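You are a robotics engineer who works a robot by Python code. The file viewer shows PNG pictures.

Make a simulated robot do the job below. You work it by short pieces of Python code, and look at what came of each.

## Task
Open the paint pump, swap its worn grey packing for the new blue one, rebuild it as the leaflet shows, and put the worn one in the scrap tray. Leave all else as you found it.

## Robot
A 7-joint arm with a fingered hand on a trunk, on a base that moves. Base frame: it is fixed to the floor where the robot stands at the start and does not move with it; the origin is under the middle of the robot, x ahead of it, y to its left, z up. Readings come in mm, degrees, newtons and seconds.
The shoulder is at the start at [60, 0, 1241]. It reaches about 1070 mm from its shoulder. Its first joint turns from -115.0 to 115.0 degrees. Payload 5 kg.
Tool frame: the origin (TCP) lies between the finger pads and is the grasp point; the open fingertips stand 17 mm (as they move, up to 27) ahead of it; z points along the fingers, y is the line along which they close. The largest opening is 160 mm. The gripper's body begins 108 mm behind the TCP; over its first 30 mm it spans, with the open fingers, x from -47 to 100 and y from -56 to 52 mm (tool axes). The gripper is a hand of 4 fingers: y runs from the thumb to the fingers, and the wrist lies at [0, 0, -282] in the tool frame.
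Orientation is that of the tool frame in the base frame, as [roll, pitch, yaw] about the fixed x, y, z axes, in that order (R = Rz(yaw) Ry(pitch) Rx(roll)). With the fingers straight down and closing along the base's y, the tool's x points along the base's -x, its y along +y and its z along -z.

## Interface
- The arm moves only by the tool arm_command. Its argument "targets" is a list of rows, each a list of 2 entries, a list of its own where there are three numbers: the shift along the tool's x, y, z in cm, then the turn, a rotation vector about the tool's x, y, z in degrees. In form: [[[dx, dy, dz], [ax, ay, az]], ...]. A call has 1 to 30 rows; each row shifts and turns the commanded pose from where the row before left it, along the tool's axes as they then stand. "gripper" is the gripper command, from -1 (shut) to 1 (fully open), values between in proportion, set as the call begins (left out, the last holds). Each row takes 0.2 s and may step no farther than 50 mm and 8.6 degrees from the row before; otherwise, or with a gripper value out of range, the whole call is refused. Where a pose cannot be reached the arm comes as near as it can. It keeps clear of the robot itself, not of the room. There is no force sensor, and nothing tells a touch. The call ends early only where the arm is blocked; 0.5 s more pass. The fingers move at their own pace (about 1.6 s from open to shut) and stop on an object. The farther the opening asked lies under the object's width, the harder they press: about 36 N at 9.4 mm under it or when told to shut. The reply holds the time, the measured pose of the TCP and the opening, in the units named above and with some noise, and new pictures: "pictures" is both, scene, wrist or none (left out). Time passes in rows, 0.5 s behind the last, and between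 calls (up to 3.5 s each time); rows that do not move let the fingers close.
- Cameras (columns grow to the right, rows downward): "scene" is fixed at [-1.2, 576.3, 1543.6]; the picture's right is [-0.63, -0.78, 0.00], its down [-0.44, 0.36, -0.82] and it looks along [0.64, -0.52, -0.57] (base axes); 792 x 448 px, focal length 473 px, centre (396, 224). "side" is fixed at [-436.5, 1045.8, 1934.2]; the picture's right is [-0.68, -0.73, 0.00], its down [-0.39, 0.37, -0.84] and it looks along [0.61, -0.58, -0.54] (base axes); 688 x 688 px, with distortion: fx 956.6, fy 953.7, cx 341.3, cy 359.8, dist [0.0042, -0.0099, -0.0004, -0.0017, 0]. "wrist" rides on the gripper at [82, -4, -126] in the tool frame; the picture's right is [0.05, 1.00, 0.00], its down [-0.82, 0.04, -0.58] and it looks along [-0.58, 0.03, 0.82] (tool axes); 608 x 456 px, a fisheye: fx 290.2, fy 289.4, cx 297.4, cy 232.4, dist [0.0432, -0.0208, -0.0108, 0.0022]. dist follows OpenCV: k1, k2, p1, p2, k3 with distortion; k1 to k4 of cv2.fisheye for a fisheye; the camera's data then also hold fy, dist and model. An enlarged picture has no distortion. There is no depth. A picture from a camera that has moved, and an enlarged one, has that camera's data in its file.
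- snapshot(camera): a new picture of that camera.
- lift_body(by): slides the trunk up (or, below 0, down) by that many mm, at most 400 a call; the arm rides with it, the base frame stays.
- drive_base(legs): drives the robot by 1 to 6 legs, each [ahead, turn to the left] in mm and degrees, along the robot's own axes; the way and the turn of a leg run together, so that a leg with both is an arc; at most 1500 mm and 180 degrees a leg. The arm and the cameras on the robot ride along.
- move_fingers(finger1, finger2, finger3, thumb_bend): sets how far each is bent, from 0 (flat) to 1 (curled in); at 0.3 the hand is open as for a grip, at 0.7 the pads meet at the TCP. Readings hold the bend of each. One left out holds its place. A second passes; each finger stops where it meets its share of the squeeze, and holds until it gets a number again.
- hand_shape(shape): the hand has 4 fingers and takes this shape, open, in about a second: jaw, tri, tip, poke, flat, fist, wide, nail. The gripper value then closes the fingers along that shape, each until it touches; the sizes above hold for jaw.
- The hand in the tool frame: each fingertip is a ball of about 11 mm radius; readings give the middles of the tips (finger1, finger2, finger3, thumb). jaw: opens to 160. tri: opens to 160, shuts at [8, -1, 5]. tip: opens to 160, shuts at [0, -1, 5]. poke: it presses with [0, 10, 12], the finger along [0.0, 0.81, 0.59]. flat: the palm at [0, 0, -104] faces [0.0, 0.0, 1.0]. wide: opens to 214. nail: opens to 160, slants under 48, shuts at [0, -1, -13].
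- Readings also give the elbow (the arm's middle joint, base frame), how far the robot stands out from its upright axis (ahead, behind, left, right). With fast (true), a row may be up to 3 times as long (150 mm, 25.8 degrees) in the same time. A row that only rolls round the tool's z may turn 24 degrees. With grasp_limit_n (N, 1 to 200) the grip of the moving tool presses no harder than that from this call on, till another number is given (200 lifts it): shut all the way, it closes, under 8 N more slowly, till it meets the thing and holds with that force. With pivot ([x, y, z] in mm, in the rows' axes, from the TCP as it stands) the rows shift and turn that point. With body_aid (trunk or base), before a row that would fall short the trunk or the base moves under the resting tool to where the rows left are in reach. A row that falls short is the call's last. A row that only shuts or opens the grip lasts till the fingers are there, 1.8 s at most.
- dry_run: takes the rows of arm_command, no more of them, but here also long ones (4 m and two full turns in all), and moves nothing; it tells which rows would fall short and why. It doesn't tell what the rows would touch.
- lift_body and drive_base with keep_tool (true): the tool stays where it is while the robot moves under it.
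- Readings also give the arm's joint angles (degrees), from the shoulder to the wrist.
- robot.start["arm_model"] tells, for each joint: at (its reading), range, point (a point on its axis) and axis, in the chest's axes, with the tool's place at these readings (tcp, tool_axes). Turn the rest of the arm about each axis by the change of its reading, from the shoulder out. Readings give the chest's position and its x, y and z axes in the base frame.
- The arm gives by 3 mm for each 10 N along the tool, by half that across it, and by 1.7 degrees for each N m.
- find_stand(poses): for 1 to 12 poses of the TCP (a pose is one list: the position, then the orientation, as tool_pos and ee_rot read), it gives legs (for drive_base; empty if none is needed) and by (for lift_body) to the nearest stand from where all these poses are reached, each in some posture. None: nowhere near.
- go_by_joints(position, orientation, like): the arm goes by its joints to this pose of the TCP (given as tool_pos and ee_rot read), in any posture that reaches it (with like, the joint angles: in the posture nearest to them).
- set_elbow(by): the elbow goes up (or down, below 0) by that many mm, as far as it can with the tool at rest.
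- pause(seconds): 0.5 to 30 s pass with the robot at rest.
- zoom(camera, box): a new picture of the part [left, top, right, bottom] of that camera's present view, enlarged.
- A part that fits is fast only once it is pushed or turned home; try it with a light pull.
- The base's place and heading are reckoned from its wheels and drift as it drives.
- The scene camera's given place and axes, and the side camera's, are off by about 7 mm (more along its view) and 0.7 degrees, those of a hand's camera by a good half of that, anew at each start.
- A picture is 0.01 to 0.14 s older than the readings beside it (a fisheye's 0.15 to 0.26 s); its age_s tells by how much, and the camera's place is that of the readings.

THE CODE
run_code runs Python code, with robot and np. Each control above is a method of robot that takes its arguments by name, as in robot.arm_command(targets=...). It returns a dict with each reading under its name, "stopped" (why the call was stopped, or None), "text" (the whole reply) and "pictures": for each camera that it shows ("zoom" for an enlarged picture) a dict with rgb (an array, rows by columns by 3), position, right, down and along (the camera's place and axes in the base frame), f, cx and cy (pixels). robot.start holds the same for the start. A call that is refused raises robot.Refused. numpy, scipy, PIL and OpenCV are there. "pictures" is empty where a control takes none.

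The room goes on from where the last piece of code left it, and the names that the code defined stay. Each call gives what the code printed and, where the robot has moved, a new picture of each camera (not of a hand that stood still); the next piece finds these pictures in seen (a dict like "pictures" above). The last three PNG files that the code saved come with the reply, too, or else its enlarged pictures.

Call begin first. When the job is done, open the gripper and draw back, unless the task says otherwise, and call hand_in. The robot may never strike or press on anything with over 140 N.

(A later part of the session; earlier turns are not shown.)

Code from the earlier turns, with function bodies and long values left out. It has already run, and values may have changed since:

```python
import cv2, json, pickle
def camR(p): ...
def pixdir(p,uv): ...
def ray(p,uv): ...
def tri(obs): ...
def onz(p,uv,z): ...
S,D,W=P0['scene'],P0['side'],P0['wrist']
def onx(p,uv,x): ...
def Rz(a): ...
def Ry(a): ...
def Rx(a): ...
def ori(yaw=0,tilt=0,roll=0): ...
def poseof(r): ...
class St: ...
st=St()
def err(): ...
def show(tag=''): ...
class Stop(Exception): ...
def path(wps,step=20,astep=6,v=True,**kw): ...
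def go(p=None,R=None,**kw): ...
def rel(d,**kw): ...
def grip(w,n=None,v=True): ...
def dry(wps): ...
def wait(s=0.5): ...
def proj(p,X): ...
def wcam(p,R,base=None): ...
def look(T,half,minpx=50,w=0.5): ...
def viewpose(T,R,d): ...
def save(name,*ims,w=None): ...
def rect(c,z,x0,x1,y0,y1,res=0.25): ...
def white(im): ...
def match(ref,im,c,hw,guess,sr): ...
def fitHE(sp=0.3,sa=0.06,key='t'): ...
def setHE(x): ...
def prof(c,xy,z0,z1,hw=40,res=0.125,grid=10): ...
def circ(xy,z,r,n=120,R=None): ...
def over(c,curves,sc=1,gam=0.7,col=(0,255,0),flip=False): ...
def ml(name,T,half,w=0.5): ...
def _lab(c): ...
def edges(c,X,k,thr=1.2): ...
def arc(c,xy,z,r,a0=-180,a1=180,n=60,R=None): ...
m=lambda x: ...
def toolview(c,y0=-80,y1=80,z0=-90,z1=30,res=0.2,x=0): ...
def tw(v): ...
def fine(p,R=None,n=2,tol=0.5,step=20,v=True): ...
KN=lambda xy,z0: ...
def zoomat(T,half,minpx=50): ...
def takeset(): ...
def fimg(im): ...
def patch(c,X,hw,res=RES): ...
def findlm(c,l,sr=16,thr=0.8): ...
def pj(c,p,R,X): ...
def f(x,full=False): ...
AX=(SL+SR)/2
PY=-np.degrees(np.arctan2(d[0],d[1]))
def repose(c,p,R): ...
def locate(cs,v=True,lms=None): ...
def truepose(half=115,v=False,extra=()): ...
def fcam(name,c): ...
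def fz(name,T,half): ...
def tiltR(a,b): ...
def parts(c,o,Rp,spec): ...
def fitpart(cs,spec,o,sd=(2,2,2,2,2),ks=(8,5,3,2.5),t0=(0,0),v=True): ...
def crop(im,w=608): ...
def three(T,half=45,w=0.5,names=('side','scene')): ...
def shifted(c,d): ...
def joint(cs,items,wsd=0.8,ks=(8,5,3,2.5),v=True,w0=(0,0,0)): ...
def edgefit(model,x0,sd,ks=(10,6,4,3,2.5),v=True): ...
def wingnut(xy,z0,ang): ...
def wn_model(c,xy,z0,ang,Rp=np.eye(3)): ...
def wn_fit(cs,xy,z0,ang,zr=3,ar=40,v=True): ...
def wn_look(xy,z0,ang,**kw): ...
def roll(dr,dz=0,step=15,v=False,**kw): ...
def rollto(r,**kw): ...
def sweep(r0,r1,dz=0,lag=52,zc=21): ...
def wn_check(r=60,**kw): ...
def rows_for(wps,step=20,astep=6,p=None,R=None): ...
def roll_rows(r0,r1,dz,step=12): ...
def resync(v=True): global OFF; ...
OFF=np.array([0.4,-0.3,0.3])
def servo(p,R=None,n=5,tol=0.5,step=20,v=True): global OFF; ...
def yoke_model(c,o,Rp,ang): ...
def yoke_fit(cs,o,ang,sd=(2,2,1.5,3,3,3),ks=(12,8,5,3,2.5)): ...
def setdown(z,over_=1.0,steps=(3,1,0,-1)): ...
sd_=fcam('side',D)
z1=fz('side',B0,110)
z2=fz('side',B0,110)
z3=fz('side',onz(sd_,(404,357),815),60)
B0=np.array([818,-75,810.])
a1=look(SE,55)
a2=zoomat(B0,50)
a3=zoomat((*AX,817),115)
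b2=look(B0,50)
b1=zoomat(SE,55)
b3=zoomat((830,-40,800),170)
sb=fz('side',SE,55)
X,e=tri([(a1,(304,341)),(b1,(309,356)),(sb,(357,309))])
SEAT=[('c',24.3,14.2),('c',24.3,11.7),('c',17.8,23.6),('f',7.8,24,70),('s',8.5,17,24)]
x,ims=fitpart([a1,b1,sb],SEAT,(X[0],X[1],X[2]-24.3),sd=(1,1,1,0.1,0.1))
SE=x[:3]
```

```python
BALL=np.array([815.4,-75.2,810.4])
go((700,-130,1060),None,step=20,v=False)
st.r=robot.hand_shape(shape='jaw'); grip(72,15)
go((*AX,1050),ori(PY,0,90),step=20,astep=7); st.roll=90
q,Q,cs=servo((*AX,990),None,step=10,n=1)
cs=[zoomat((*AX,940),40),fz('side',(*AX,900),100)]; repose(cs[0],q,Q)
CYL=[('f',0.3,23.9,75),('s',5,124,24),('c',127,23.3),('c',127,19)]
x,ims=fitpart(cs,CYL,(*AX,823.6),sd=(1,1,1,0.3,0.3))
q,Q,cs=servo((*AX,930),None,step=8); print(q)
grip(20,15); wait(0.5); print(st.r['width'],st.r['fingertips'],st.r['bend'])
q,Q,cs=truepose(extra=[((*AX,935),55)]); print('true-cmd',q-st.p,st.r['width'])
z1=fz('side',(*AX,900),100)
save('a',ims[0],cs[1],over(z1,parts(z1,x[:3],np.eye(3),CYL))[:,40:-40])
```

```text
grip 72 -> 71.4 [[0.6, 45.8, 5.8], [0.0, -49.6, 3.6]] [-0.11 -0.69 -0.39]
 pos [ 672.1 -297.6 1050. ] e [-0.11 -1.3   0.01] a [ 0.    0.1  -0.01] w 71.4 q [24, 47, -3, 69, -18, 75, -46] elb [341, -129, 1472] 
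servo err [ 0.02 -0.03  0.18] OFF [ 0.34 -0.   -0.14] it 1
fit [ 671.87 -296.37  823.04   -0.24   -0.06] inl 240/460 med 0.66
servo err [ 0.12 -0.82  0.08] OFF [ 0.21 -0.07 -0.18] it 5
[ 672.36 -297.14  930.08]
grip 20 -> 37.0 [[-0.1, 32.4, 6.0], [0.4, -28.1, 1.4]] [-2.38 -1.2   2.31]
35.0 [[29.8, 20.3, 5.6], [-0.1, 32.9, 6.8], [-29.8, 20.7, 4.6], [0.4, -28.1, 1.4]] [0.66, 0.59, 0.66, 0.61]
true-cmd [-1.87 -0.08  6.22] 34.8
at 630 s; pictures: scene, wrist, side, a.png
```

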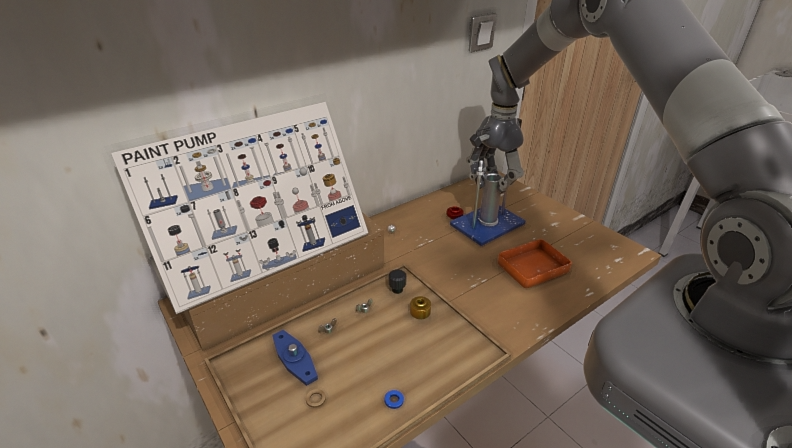

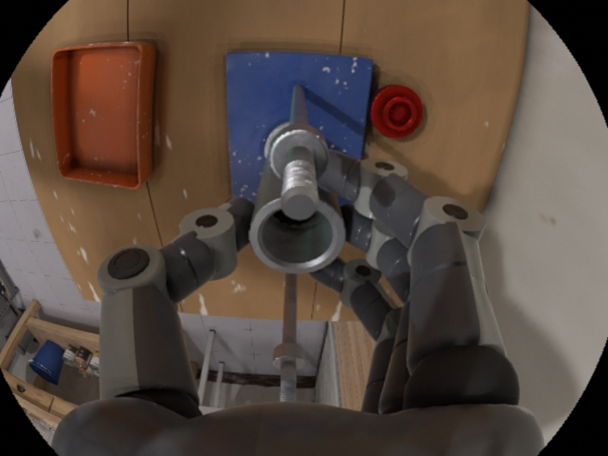

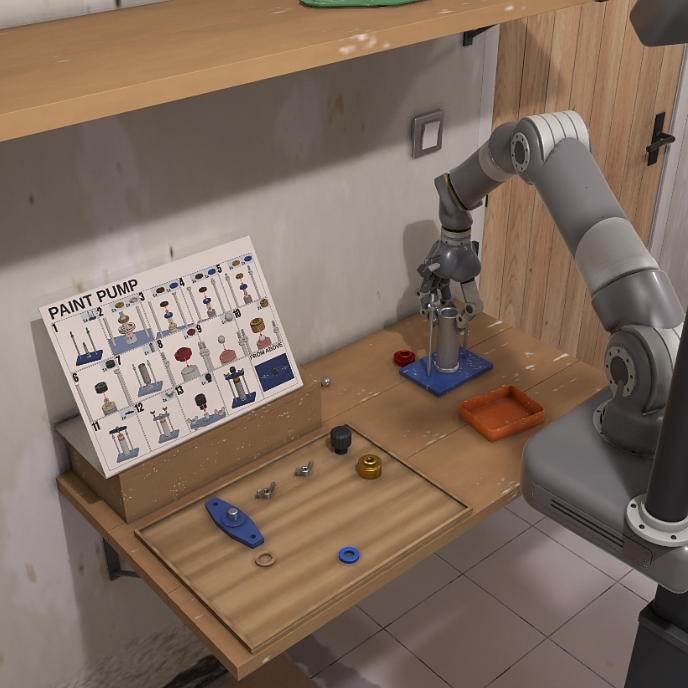

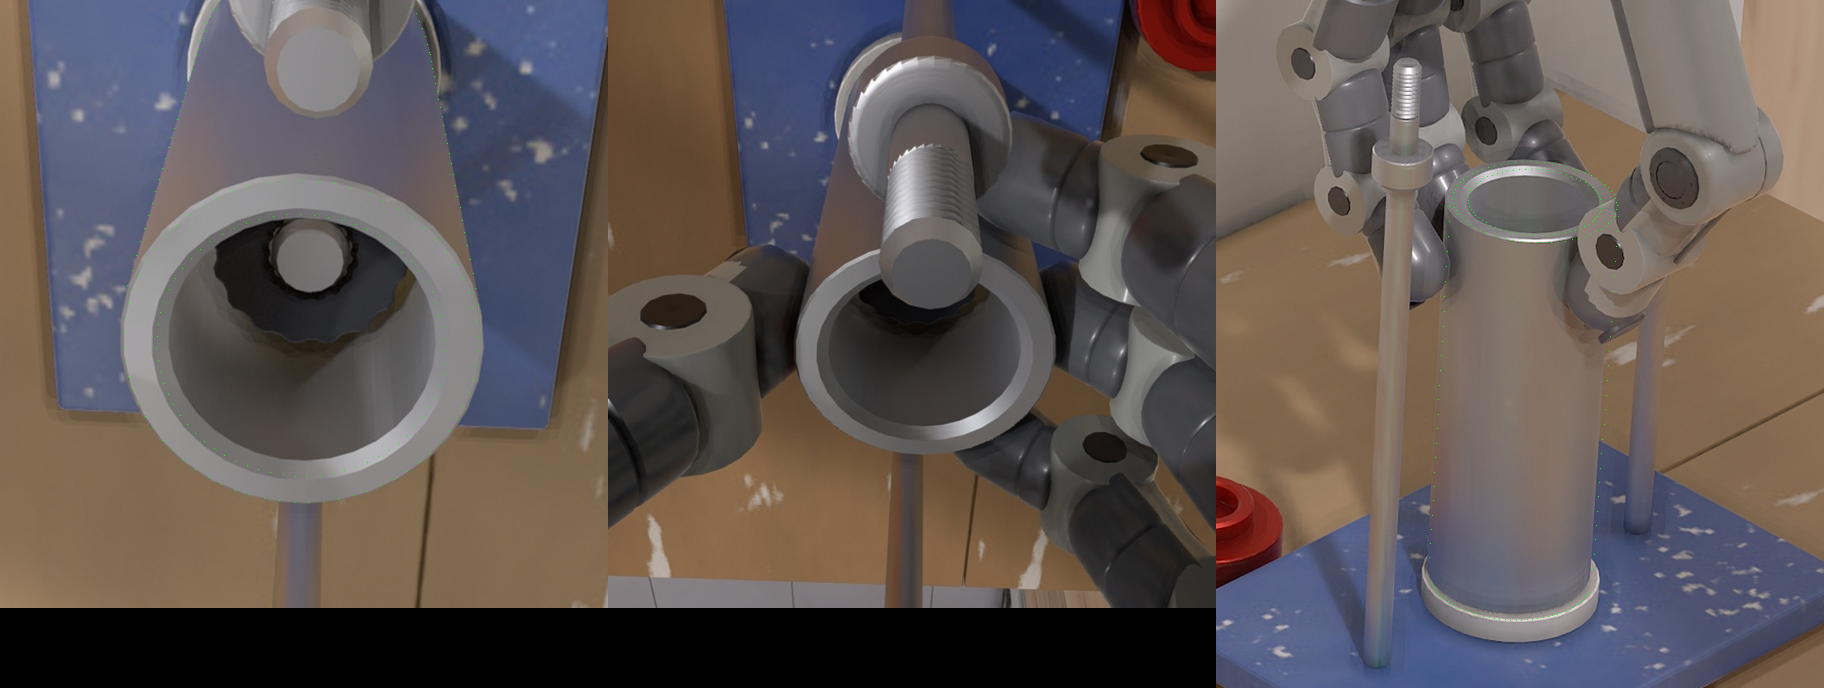

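```python
for i in range(3):
    wait(0.5); print(st.r['time'],err(),st.r['width'],np.array(st.r['fingertips']).tolist())
print(st.r['text'])
z1=fz('scene',(*AX,960),70)
grip(72); wait(0.5); print(err())
z2=fz('side',(*AX,900),100)
save('a',z1,over(z2,parts(z2,x[:3],np.eye(3),CYL)))
```

```text
634.6 (array([-1.98, -0.8 ,  6.01]), array([-0.2 ,  0.01, -0.01])) 34.8 [[29.8, 20.3, 5.6], [0.1, 33.4, 6.0], [-29.8, 20.7, 4.6], [0.5, -27.9, 3.2]]
635.2 (array([-1.98, -0.8 ,  6.01]), array([-0.2 ,  0.01, -0.01])) 34.8 [[29.8, 20.3, 5.6], [0.1, 33.4, 6.0], [-29.8, 20.7, 4.6], [0.5, -27.9, 3.2]]
635.9 (array([-1.98, -0.8 ,  6.01]), array([-0.2 ,  0.01, -0.01])) 34.8 [[29.8, 20.3, 5.6], [0.1, 33.4, 6.0], [-29.8, 20.7, 4.6], [0.5, -27.9, 3.2]]
time: 635.9
tool_pos: [670.3, -297.8, 936.3]
ee_rot: [-180.0, 0.2, 87.4]
width: 34.8
shape: jaw
bend: [0.66, 0.59, 0.66, 0.61]
fingertips: [[29.8, 20.3, 5.6], [0.1, 33.4, 6.0], [-29.8, 20.7, 4.6], [0.5, -27.9, 3.2]]
joint angles: [24.6, 56.2, -2.2, 70.9, -14.6, 62.1, -41.3]
elbow: [372.1, -144.6, 1420.6]
trunk travel left (down, up): [-850.0, 140.0]
robot x, y, heading: [-1.9, -1.2, -0.1]
stands out: [749.0, 302.0, 345.0, 364.0]
chest position: [-2.0, 0.8, 1240.5]
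chest axes: [[1.0, 0.0, 0.0013], [0.0, 1.0, -0.0004], [-0.0013, 0.0004, 1.0]]
grip 72 -> 71.7 [[-0.1, 46.4, 6.7], [0.2, -48.7, 3.3]] [ 0.22 -0.3   0.41]
(array([ 0.12, -0.4 ,  0.41]), array([ 0.  ,  0.  , -0.01]))
at 638 s; pictures: scene, wrist, side, a.png
```

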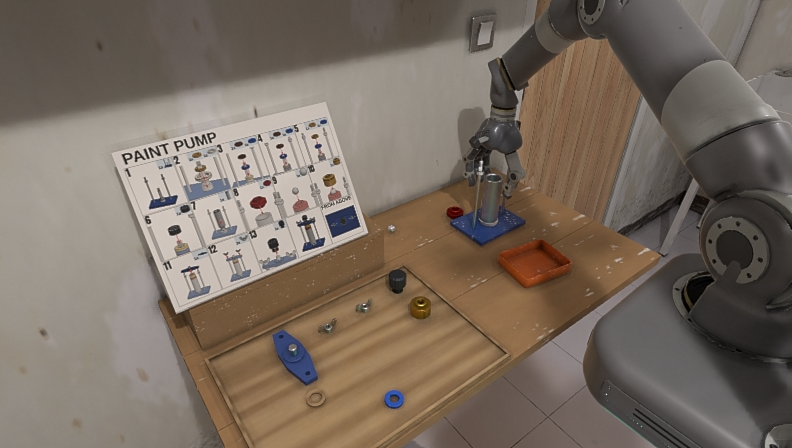

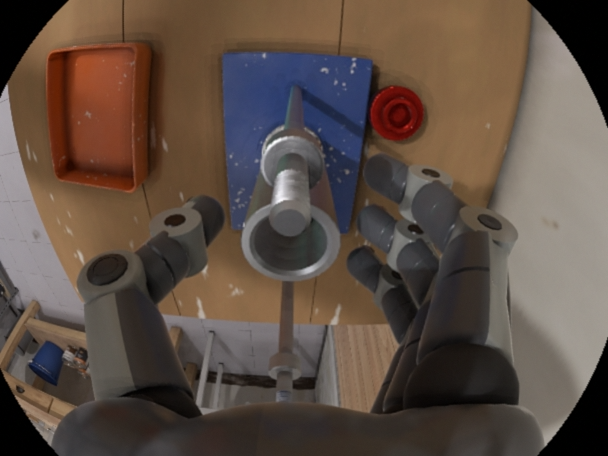

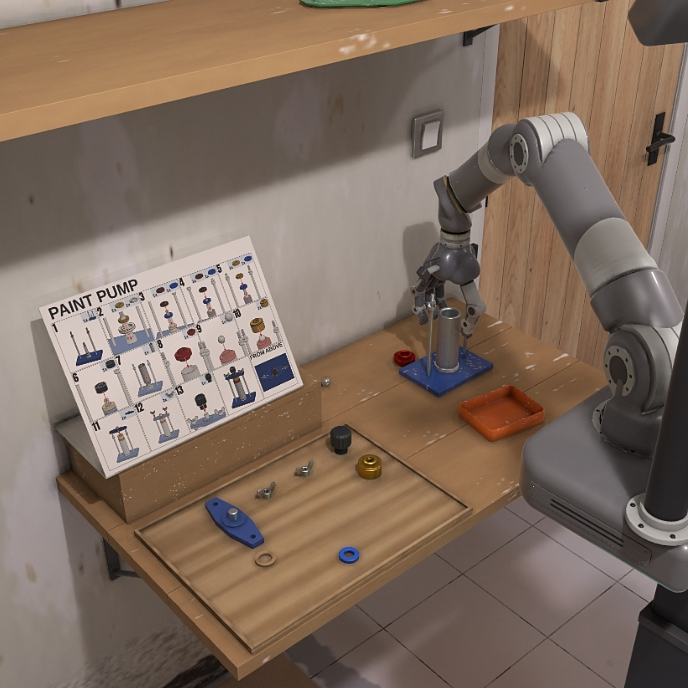

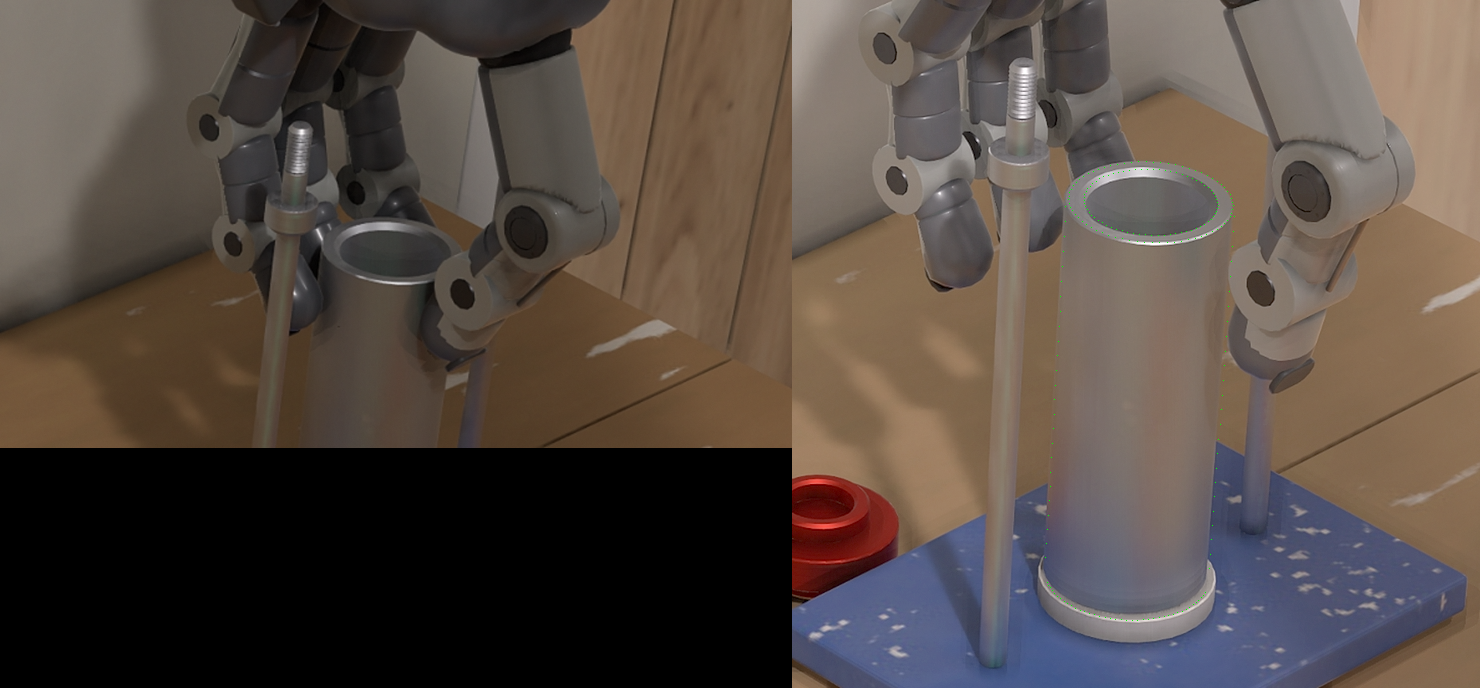

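```python
go((*(AX-OFF[:2]),1000),step=15,v=False)
st.r=robot.hand_shape(shape='tip'); grip(64,12)
q,Q,cs=servo((*AX,928),None,step=10,n=3,tol=0.6); print(q)
grip(30,12)
for i in range(3):
    wait(0.5); print(st.r['time'],err()[0],st.r['width'],np.array(st.r['fingertips'])[[1,3]].tolist(),st.r['chest position'])
z0=fz('side',(*AX,900),100)
rel((0,0,3),step=1.5); wait(0.5); print(err()[0],st.r['width'],st.r['chest position'])
z1=fz('side',(*AX,900),100)
save('a',*[over(z,parts(z,x[:3],np.eye(3),CYL)) for z in (z0,z1)])
```

```text
grip 64 -> 64.5 [[0.4, 41.7, 5.6], [0.0, -44.5, 3.4]] [-0.51 -0.61 -1.49]
servo err [ 0.3  -0.59  0.37] OFF [ 0.37 -0.35  0.01] it 0
[ 672.54 -296.91  928.37]
grip 30 -> 42.0 [[-0.2, 31.6, 5.6], [0.5, -32.6, 3.8]] [ 0.89 -1.01  0.41]
647.3 [ 0.79 -1.01  0.41] 42.0 [[-0.2, 31.6, 5.6], [0.5, -32.6, 3.8]] [1.1, -0.8, 1240.8]
647.8 [ 0.89 -1.01  0.41] 42.0 [[-0.2, 31.6, 5.6], [0.5, -32.6, 3.8]] [1.1, -0.7, 1240.8]
648.4 [ 0.79 -1.01  0.41] 42.0 [[-0.2, 31.6, 5.6], [0.5, -32.6, 3.8]] [1.1, -0.7, 1240.8]
 pos [ 673.3 -297.7  930.4] e [ 1.29 -1.41 -0.79] a [ 0.    0.   -0.01] w 42.0 q [25, 57, -2, 71, -14, 62, -41] elb [375, -145, 1419] 
[ 1.39 -1.41 -0.89] 42.0 [1.2, -0.8, 1240.8]
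at 649 s; pictures: scene, wrist, side, a.png
```

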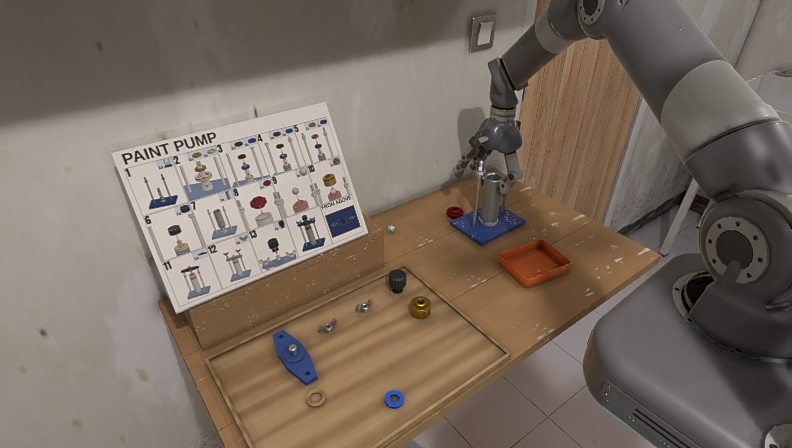

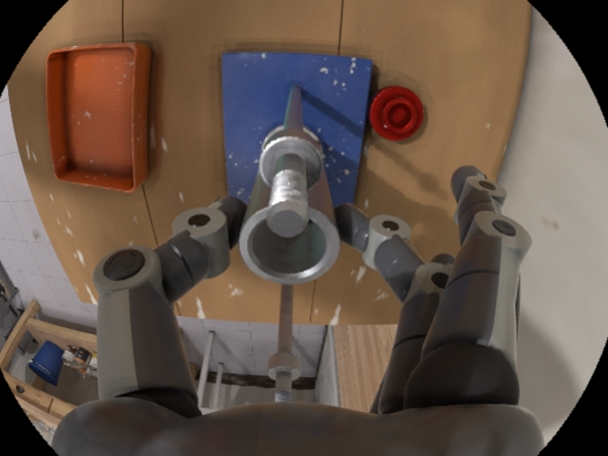

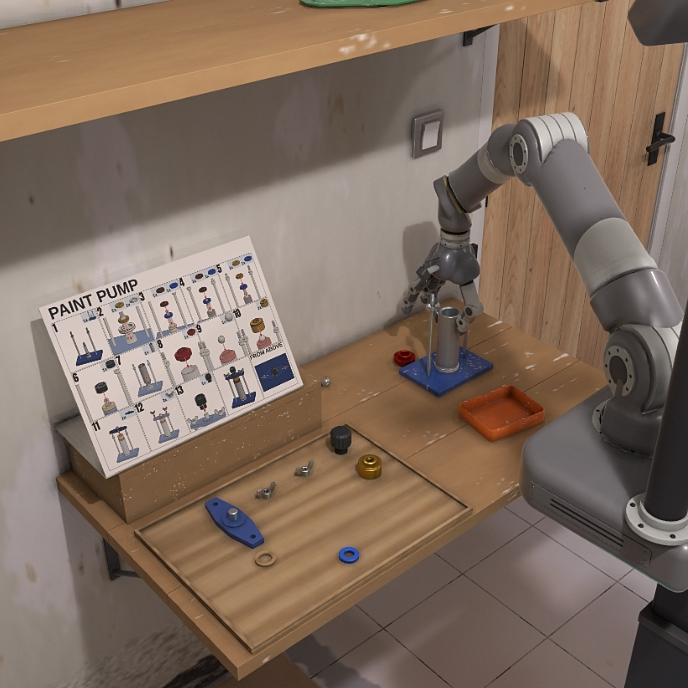

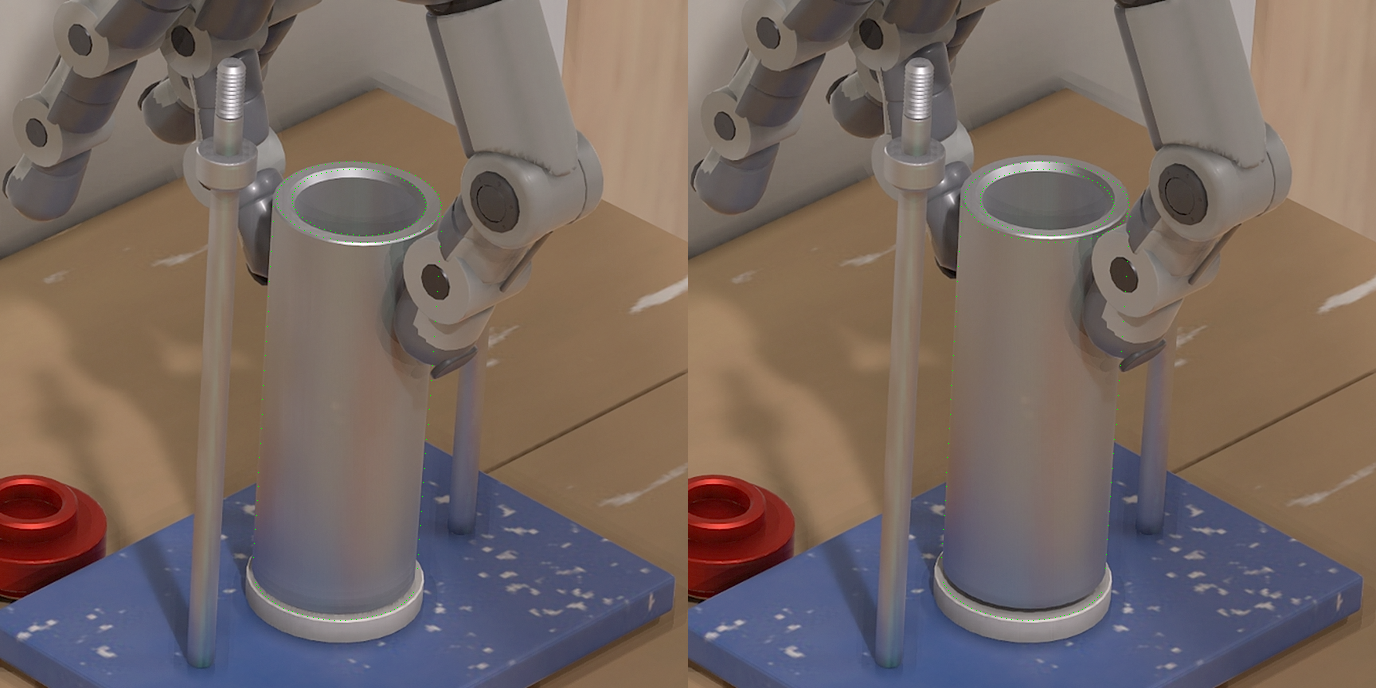

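```python
for i in range(6):
    rel((0,0,18),step=3,v=False); e=err()[0]; print(st.p[2],e,st.r['width'])
    if abs(e[2])>3.5 or abs(e[1])>4 or st.r['width']<39.5: break
z1=fz('side',(*AX,940),130); z2=fz('side',(*AX,875),60)
save('a',z1,z2)
```

```text
949.1863357980303 [-0.21  0.19 -0.49] 42.0
967.1863357980296 [ 0.69 -1.21 -0.69] 37.3
at 653 s; pictures: scene, wrist, side, a.png
```

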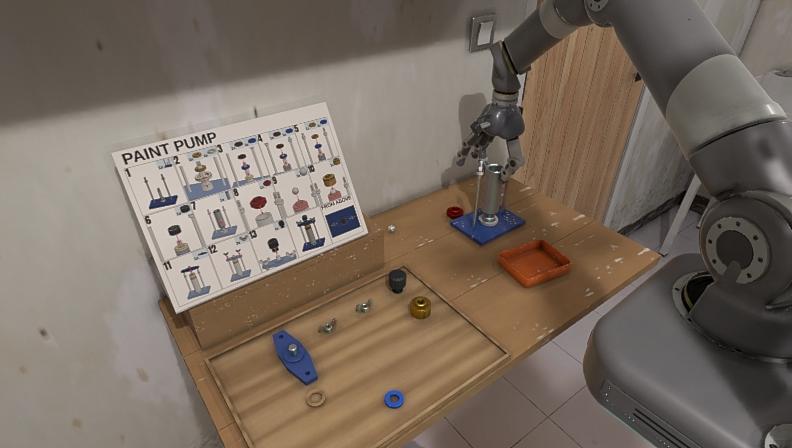

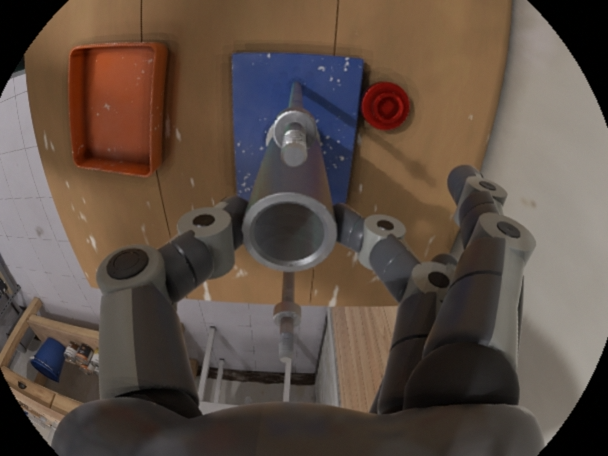

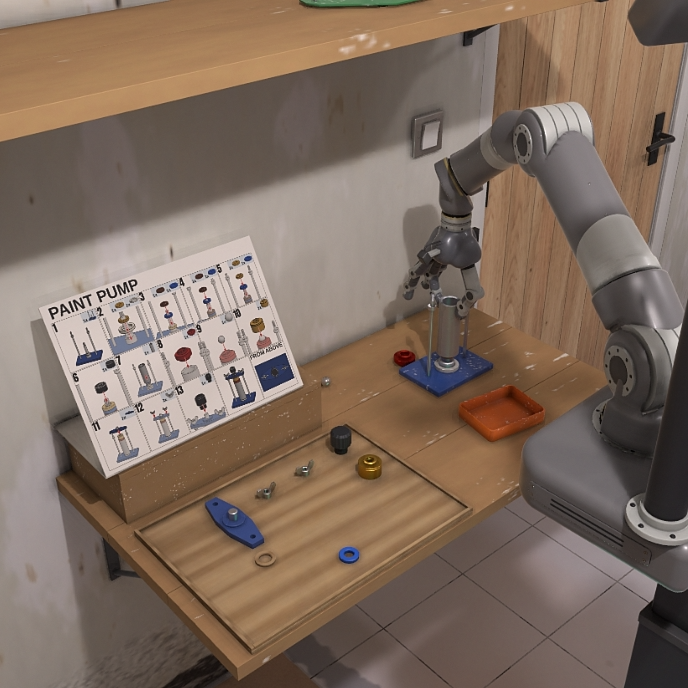

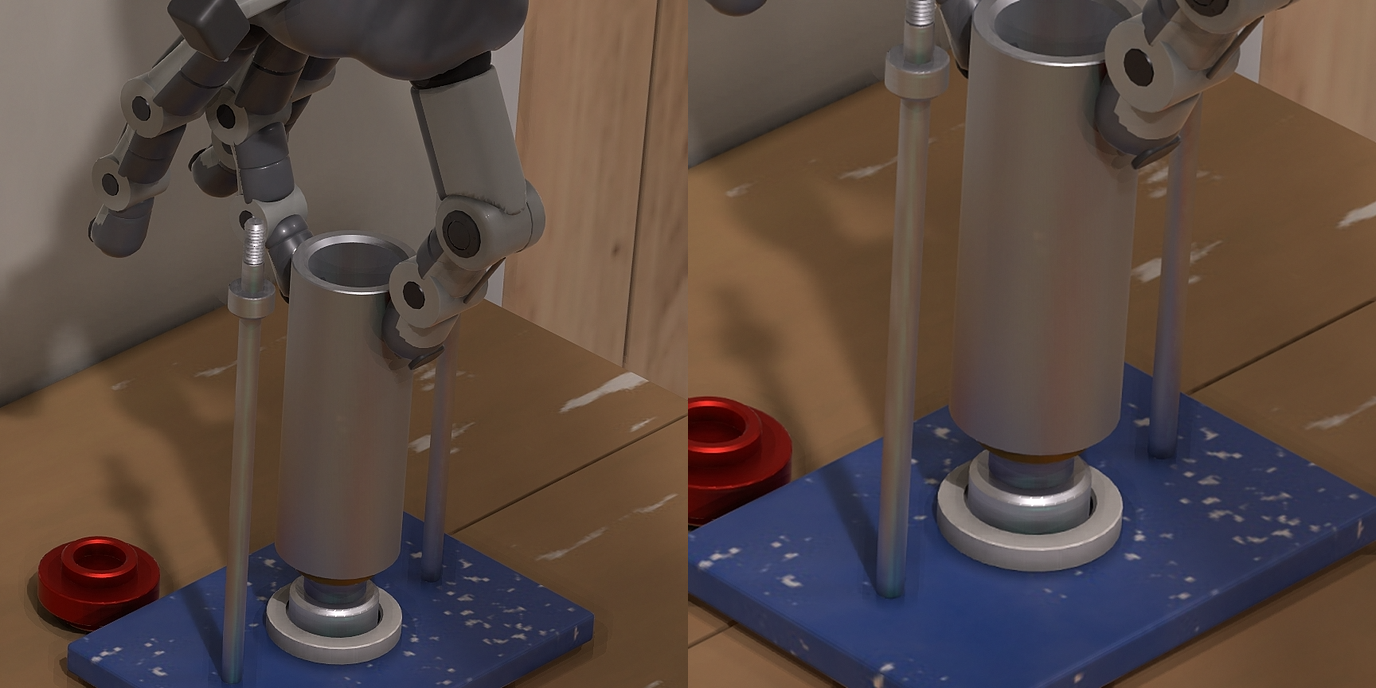

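```python
print(st.r['width'],st.r['fingertips'],st.r['bend'])
def cylfit(hz,v=True):
    q,Q,cs=truepose(extra=[(tw((0,0,hz-120)),45)]); cs=[cs[1],fz('side',tw((0,0,hz-64)),90)]
    x,ims=fitpart(cs,CYL,q+Q@[0,0,hz],sd=(2,2,4,2,2),ks=(20,12,8,5,3,2.5),v=v); print('in tool',Q.T@(x[:3]-q),'top',Q.T@(x[:3]+tiltR(*x[3:])@[0,0,127]-q),'w',st.r['width']); return x,ims
x,ims=cylfit(109); save('a',*ims)
```

```text
37.3 [[30.0, 94.9, 3.6], [0.5, 27.2, 4.9], [-30.4, 102.0, 2.2], [-0.6, -30.2, 4.3]] [0.27, 0.62, 0.19, 0.61]
fit [ 673.06 -297.29  852.39   -1.16   -0.76] inl 200/460 med 0.86
in tool [ -0.59   1.   114.2 ] top [  1.91  -0.87 -12.76] w 37.3
at 653 s; pictures: scene, wrist, side, a.png
```

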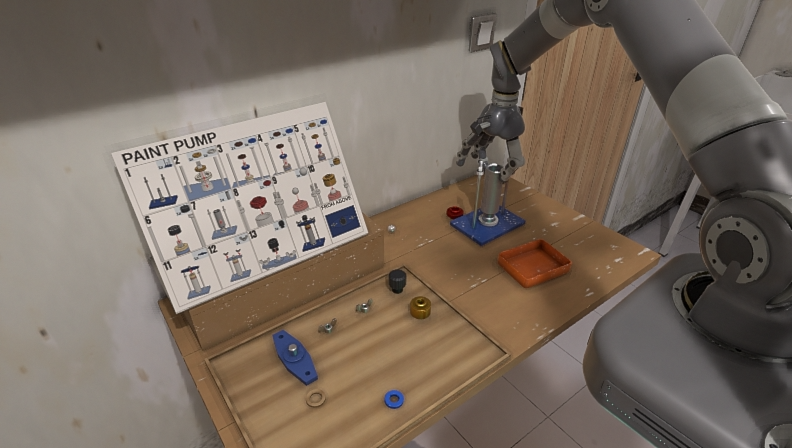

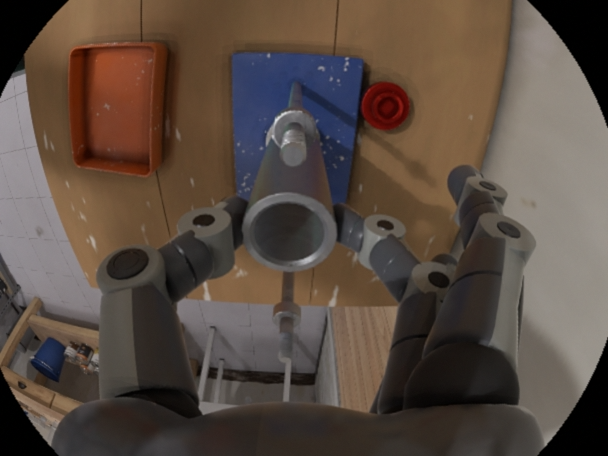

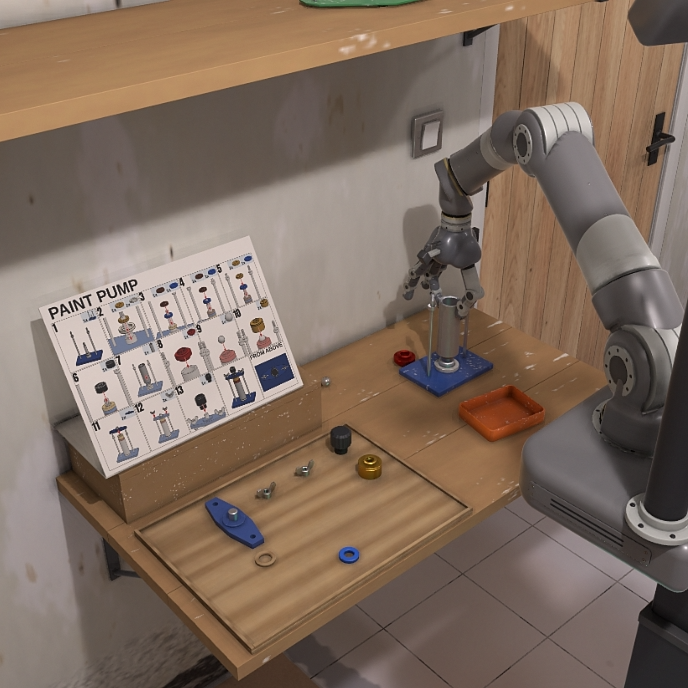

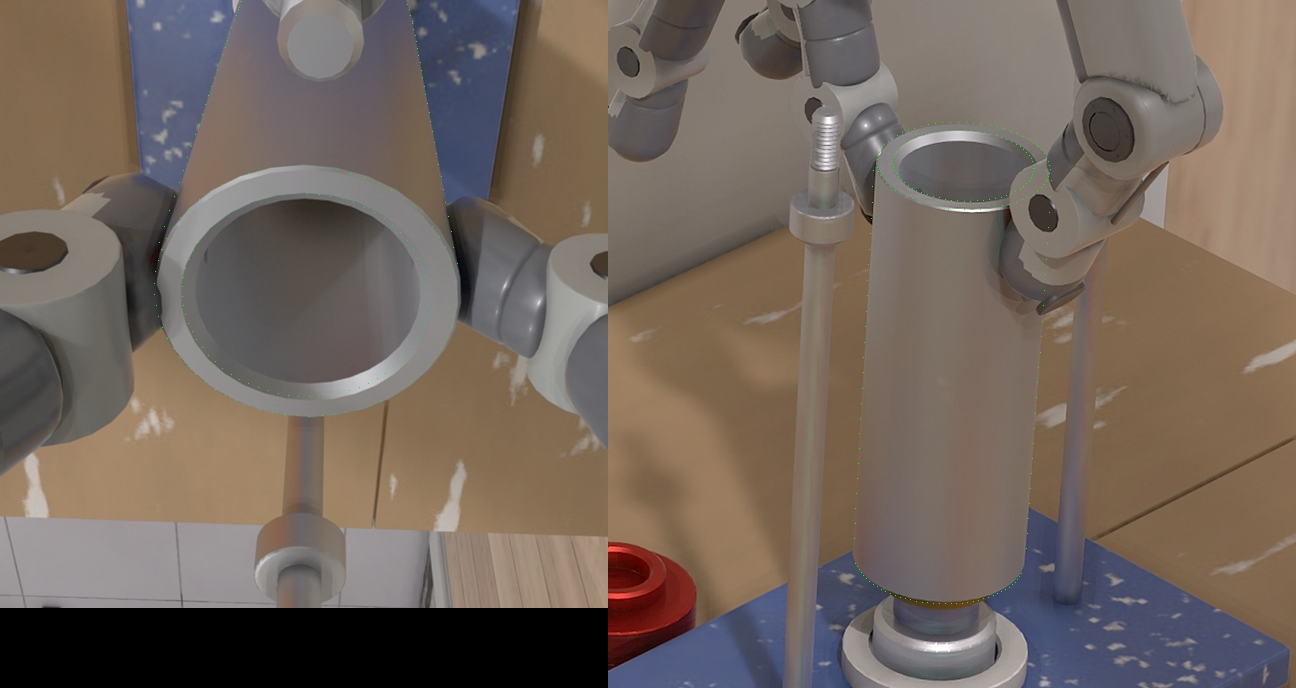

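```python
rel((0.6,-1.2,6),step=1.5,v=False)
hz=114.2
for i in range(4):
    rel((0,0,17),step=2,v=False); print(st.p[2],err()[0],st.r['width'],st.r['chest position'])
    x,ims=cylfit(hz); hz2=poseof(st.r)[0][2]-x[2]
    if hz2>hz+2.5 or st.r['width']<35: break
z2=fz('side',(*AX,875),60)
save('a',ims[0],crop(ims[1]),crop(z2['rgb']))
```

```text
990.1863357980291 [ 0.64  0.32 -0.49] 29.3 [1.1, -0.8, 1240.8]
fit [ 672.12 -295.88  876.13    0.96   -0.24] inl 85/460 med 1.08
in tool [  1.24  -0.54 113.94] top [ -1.1   -1.03 -13.03] w 29.3
at 657 s; pictures: scene, wrist, side, a.png
```

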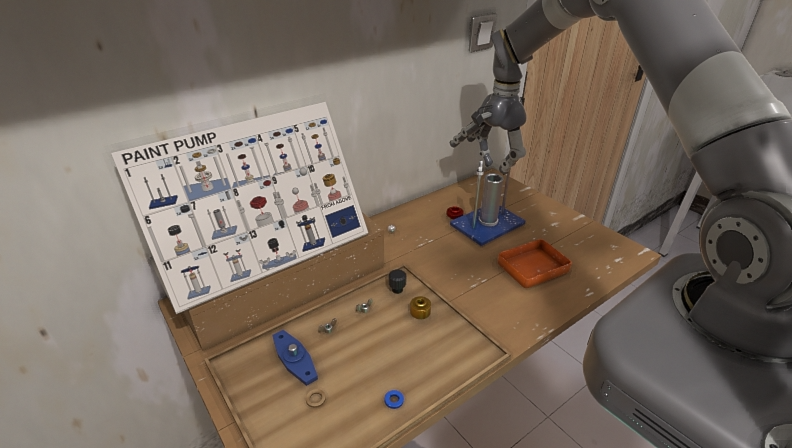

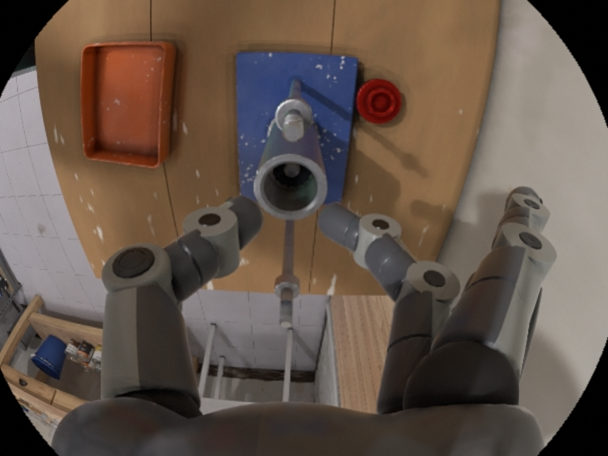

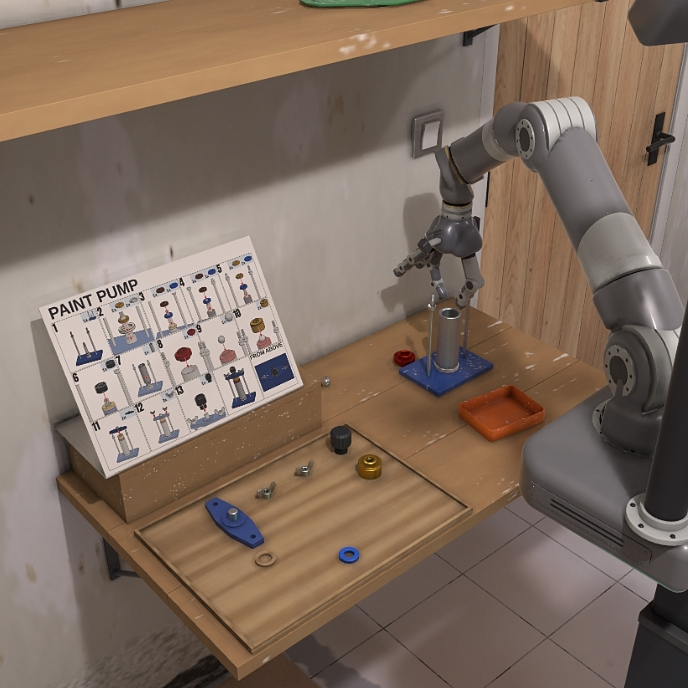

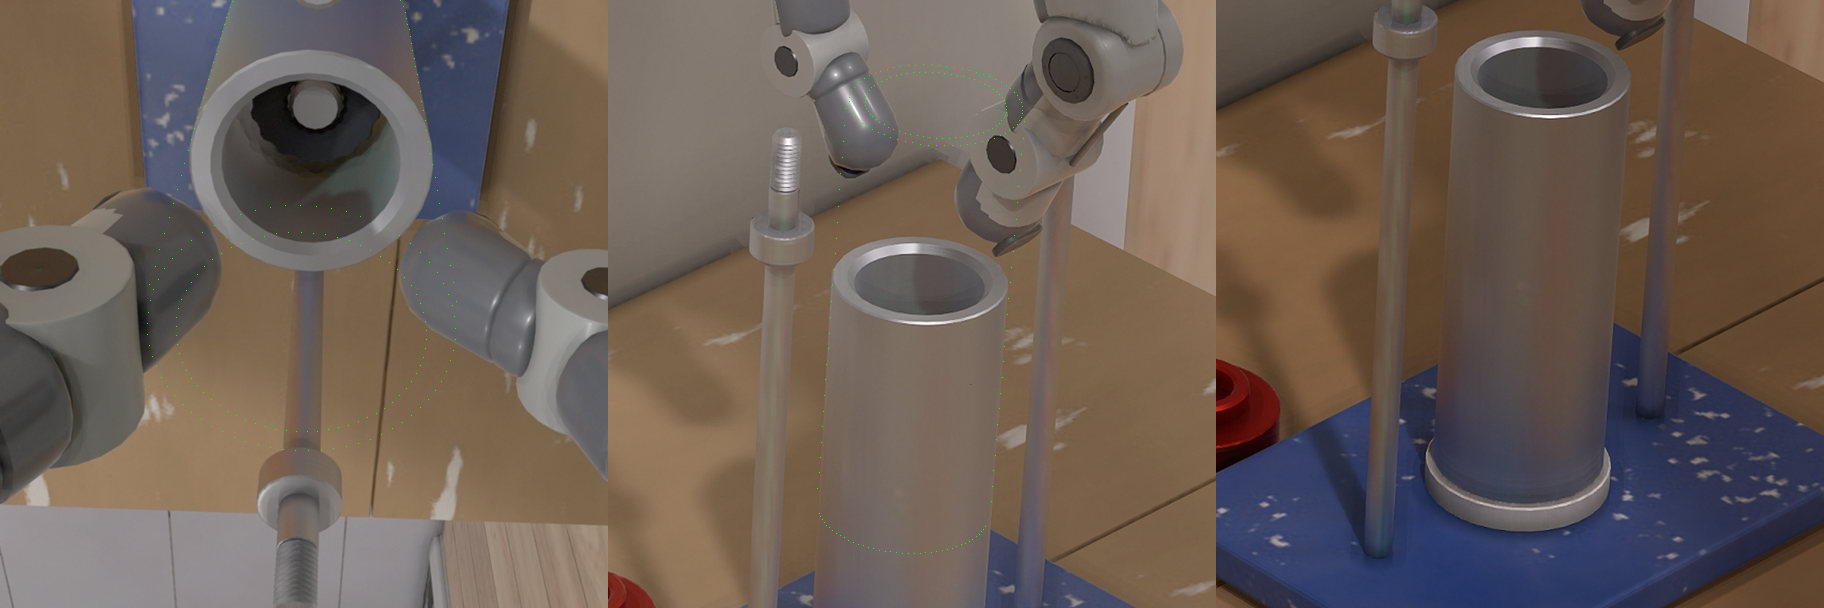

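```python
grip(64,14)
q,Q,cs=servo((*AX,919),None,step=10,n=3,tol=0.6); print(q)
grip(40,14); wait(0.5); print(st.r['width'])
hz=q[2]-823.3
def cylq(hz):
    c=fz('side',tw((0,0,hz-64)),90); p,R=poseof(st.r)
    best=[]
    for d in (0,4,8,12):
        m=lambda x:[(c,X) for X in parts(c,np.array([AX[0]+x[0]*0.68,AX[1]+x[0]*0.73,x[1]]),tiltR(-0.73*x[2],0.68*x[2]),CYL)]
        y=edgefit(m,[0,p[2]-hz-d,0],[1,3,1.5],ks=(8,5,3),v=False)
        sc=sum(((abs(((proj(c,X)-e)*n).sum(1))<1)&ok).sum() for c_,X in m(y) for e,n,ok in [edges(c,X,3)]); best.append((sc,tuple(y)))
    return np.array(max(best)[1]),c
for i in range(10):
    rel((0,0,5),step=1.7,v=False); y,c=cylq(hz)
    print('z %.1f'%st.p[2],'e',err()[0],'w',st.r['width'],'chest',st.r['chest position'][:2],'cyl',y,'hz %.1f'%(st.p[2]-y[1]),np.array(st.r['fingertips'])[[1,3],1:].tolist())
    if st.p[2]-y[1]>hz+8: break
save('a',c)
```

```text
grip 64 -> 63.1 [[0.0, 42.5, 5.7], [0.1, -44.1, 4.1]] [ 0.54  0.42 -0.59]
servo err [ 0.27 -0.45  0.34] OFF [0.65 0.02 0.03] it 1
[ 672.51 -296.78  919.34]
grip 40 -> 42.3 [[0.3, 30.3, 6.4], [-0.6, -34.0, 3.5]] [ 0.53  0.37 -0.19]
42.2
z 924.3 e [ 0.23 -0.33 -0.19] w 38.7 chest [1.1, -0.8] cyl [ -0.6  822.65  -0.18] hz 101.6 [[28.8, 6.6], [-30.7, 3.3]]
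z 929.3 e [-0.17 -1.23 -1.09] w 38.0 chest [1.1, -0.8] cyl [ -0.55 822.76  -0.15] hz 106.5 [[30.0, 6.8], [-31.5, 4.5]]
at 666 s; pictures: scene, wrist, side, a.png
```

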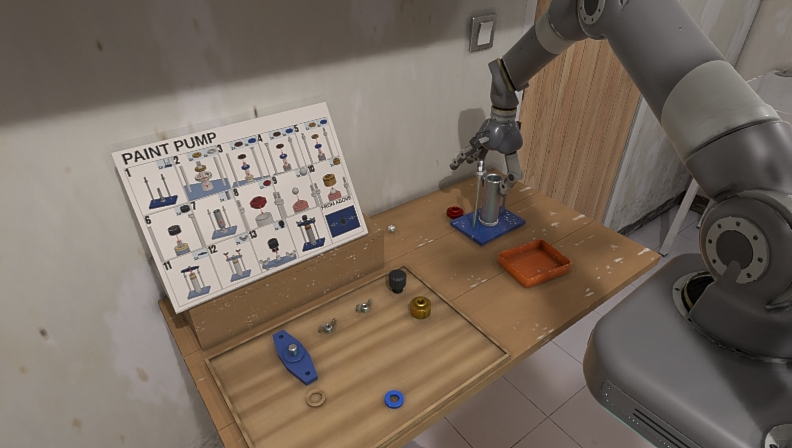

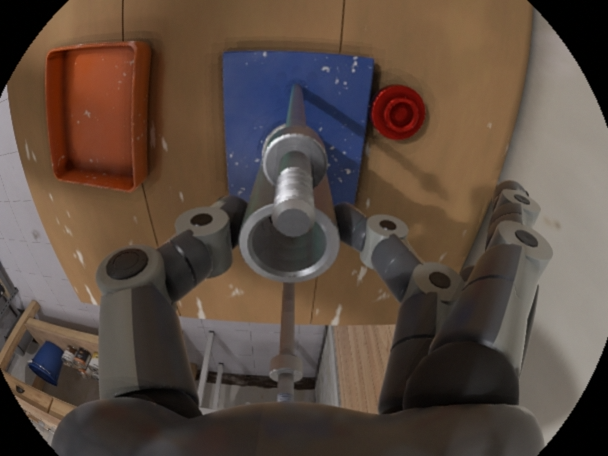

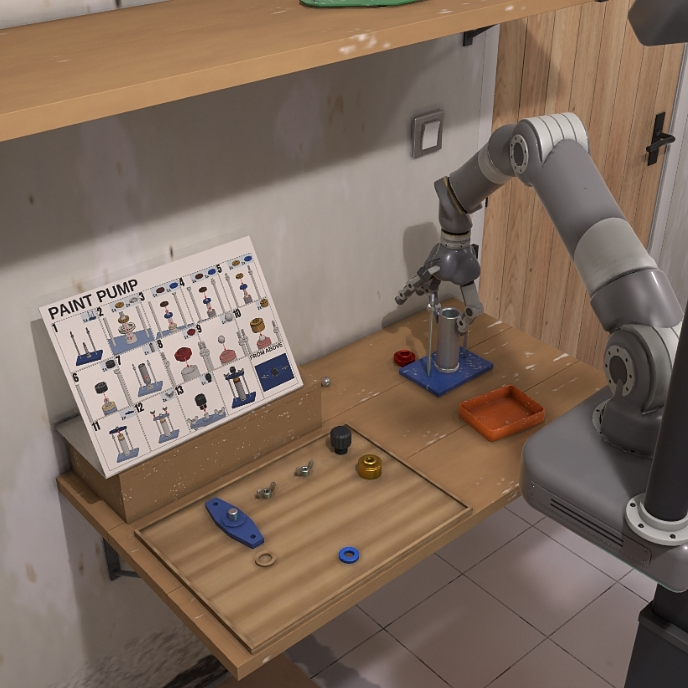

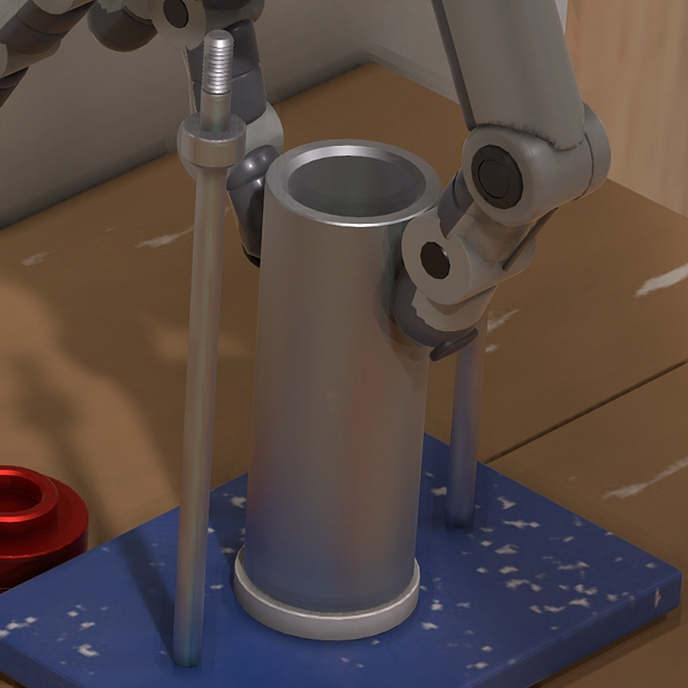

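```python
c1=look(tw((0,0,-10)),70); t1=toolview(c1); s1=fz('side',tw((0,0,0)),45); k1=fz('scene',tw((0,0,0)),45); print(st.r['width'],st.r['fingertips'],st.r['bend']); p1=st.p.copy()
grip(64); rel((0,0,110),step=20,v=False); grip(38); wait(0.5)
c2=look(tw((0,0,-10)),70); t2=toolview(c2); s2=fz('side',tw((0,0,0)),45); print(st.r['width'],st.r['fingertips'],st.r['bend'])
save('a',c1,c2,cv2.addWeighted(c1['rgb'],0.5,c2['rgb'],0.5,0)); save('b',s1,s2)
```

```text
39.3 [[29.3, 120.3, -11.0], [-0.1, 30.1, 6.0], [-30.0, 121.3, -11.9], [-0.3, -31.5, 4.5]] [0.04, 0.6, 0.04, 0.6]
grip 64 -> 63.5 [[0.1, 41.8, 6.4], [-0.1, -43.7, 3.5]] [-0.17 -1.13 -0.99]
grip 38 -> 37.2 [[0.4, 28.4, 6.2], [-0.5, -31.7, 3.9]] [0.13 0.17 0.11]
37.8 [[29.7, 124.2, -13.6], [0.4, 28.4, 6.2], [-30.6, 125.2, -14.7], [-0.5, -31.7, 3.9]] [0.02, 0.61, 0.01, 0.61]
at 671 s; pictures: scene, wrist, side, a.png, b.png
```

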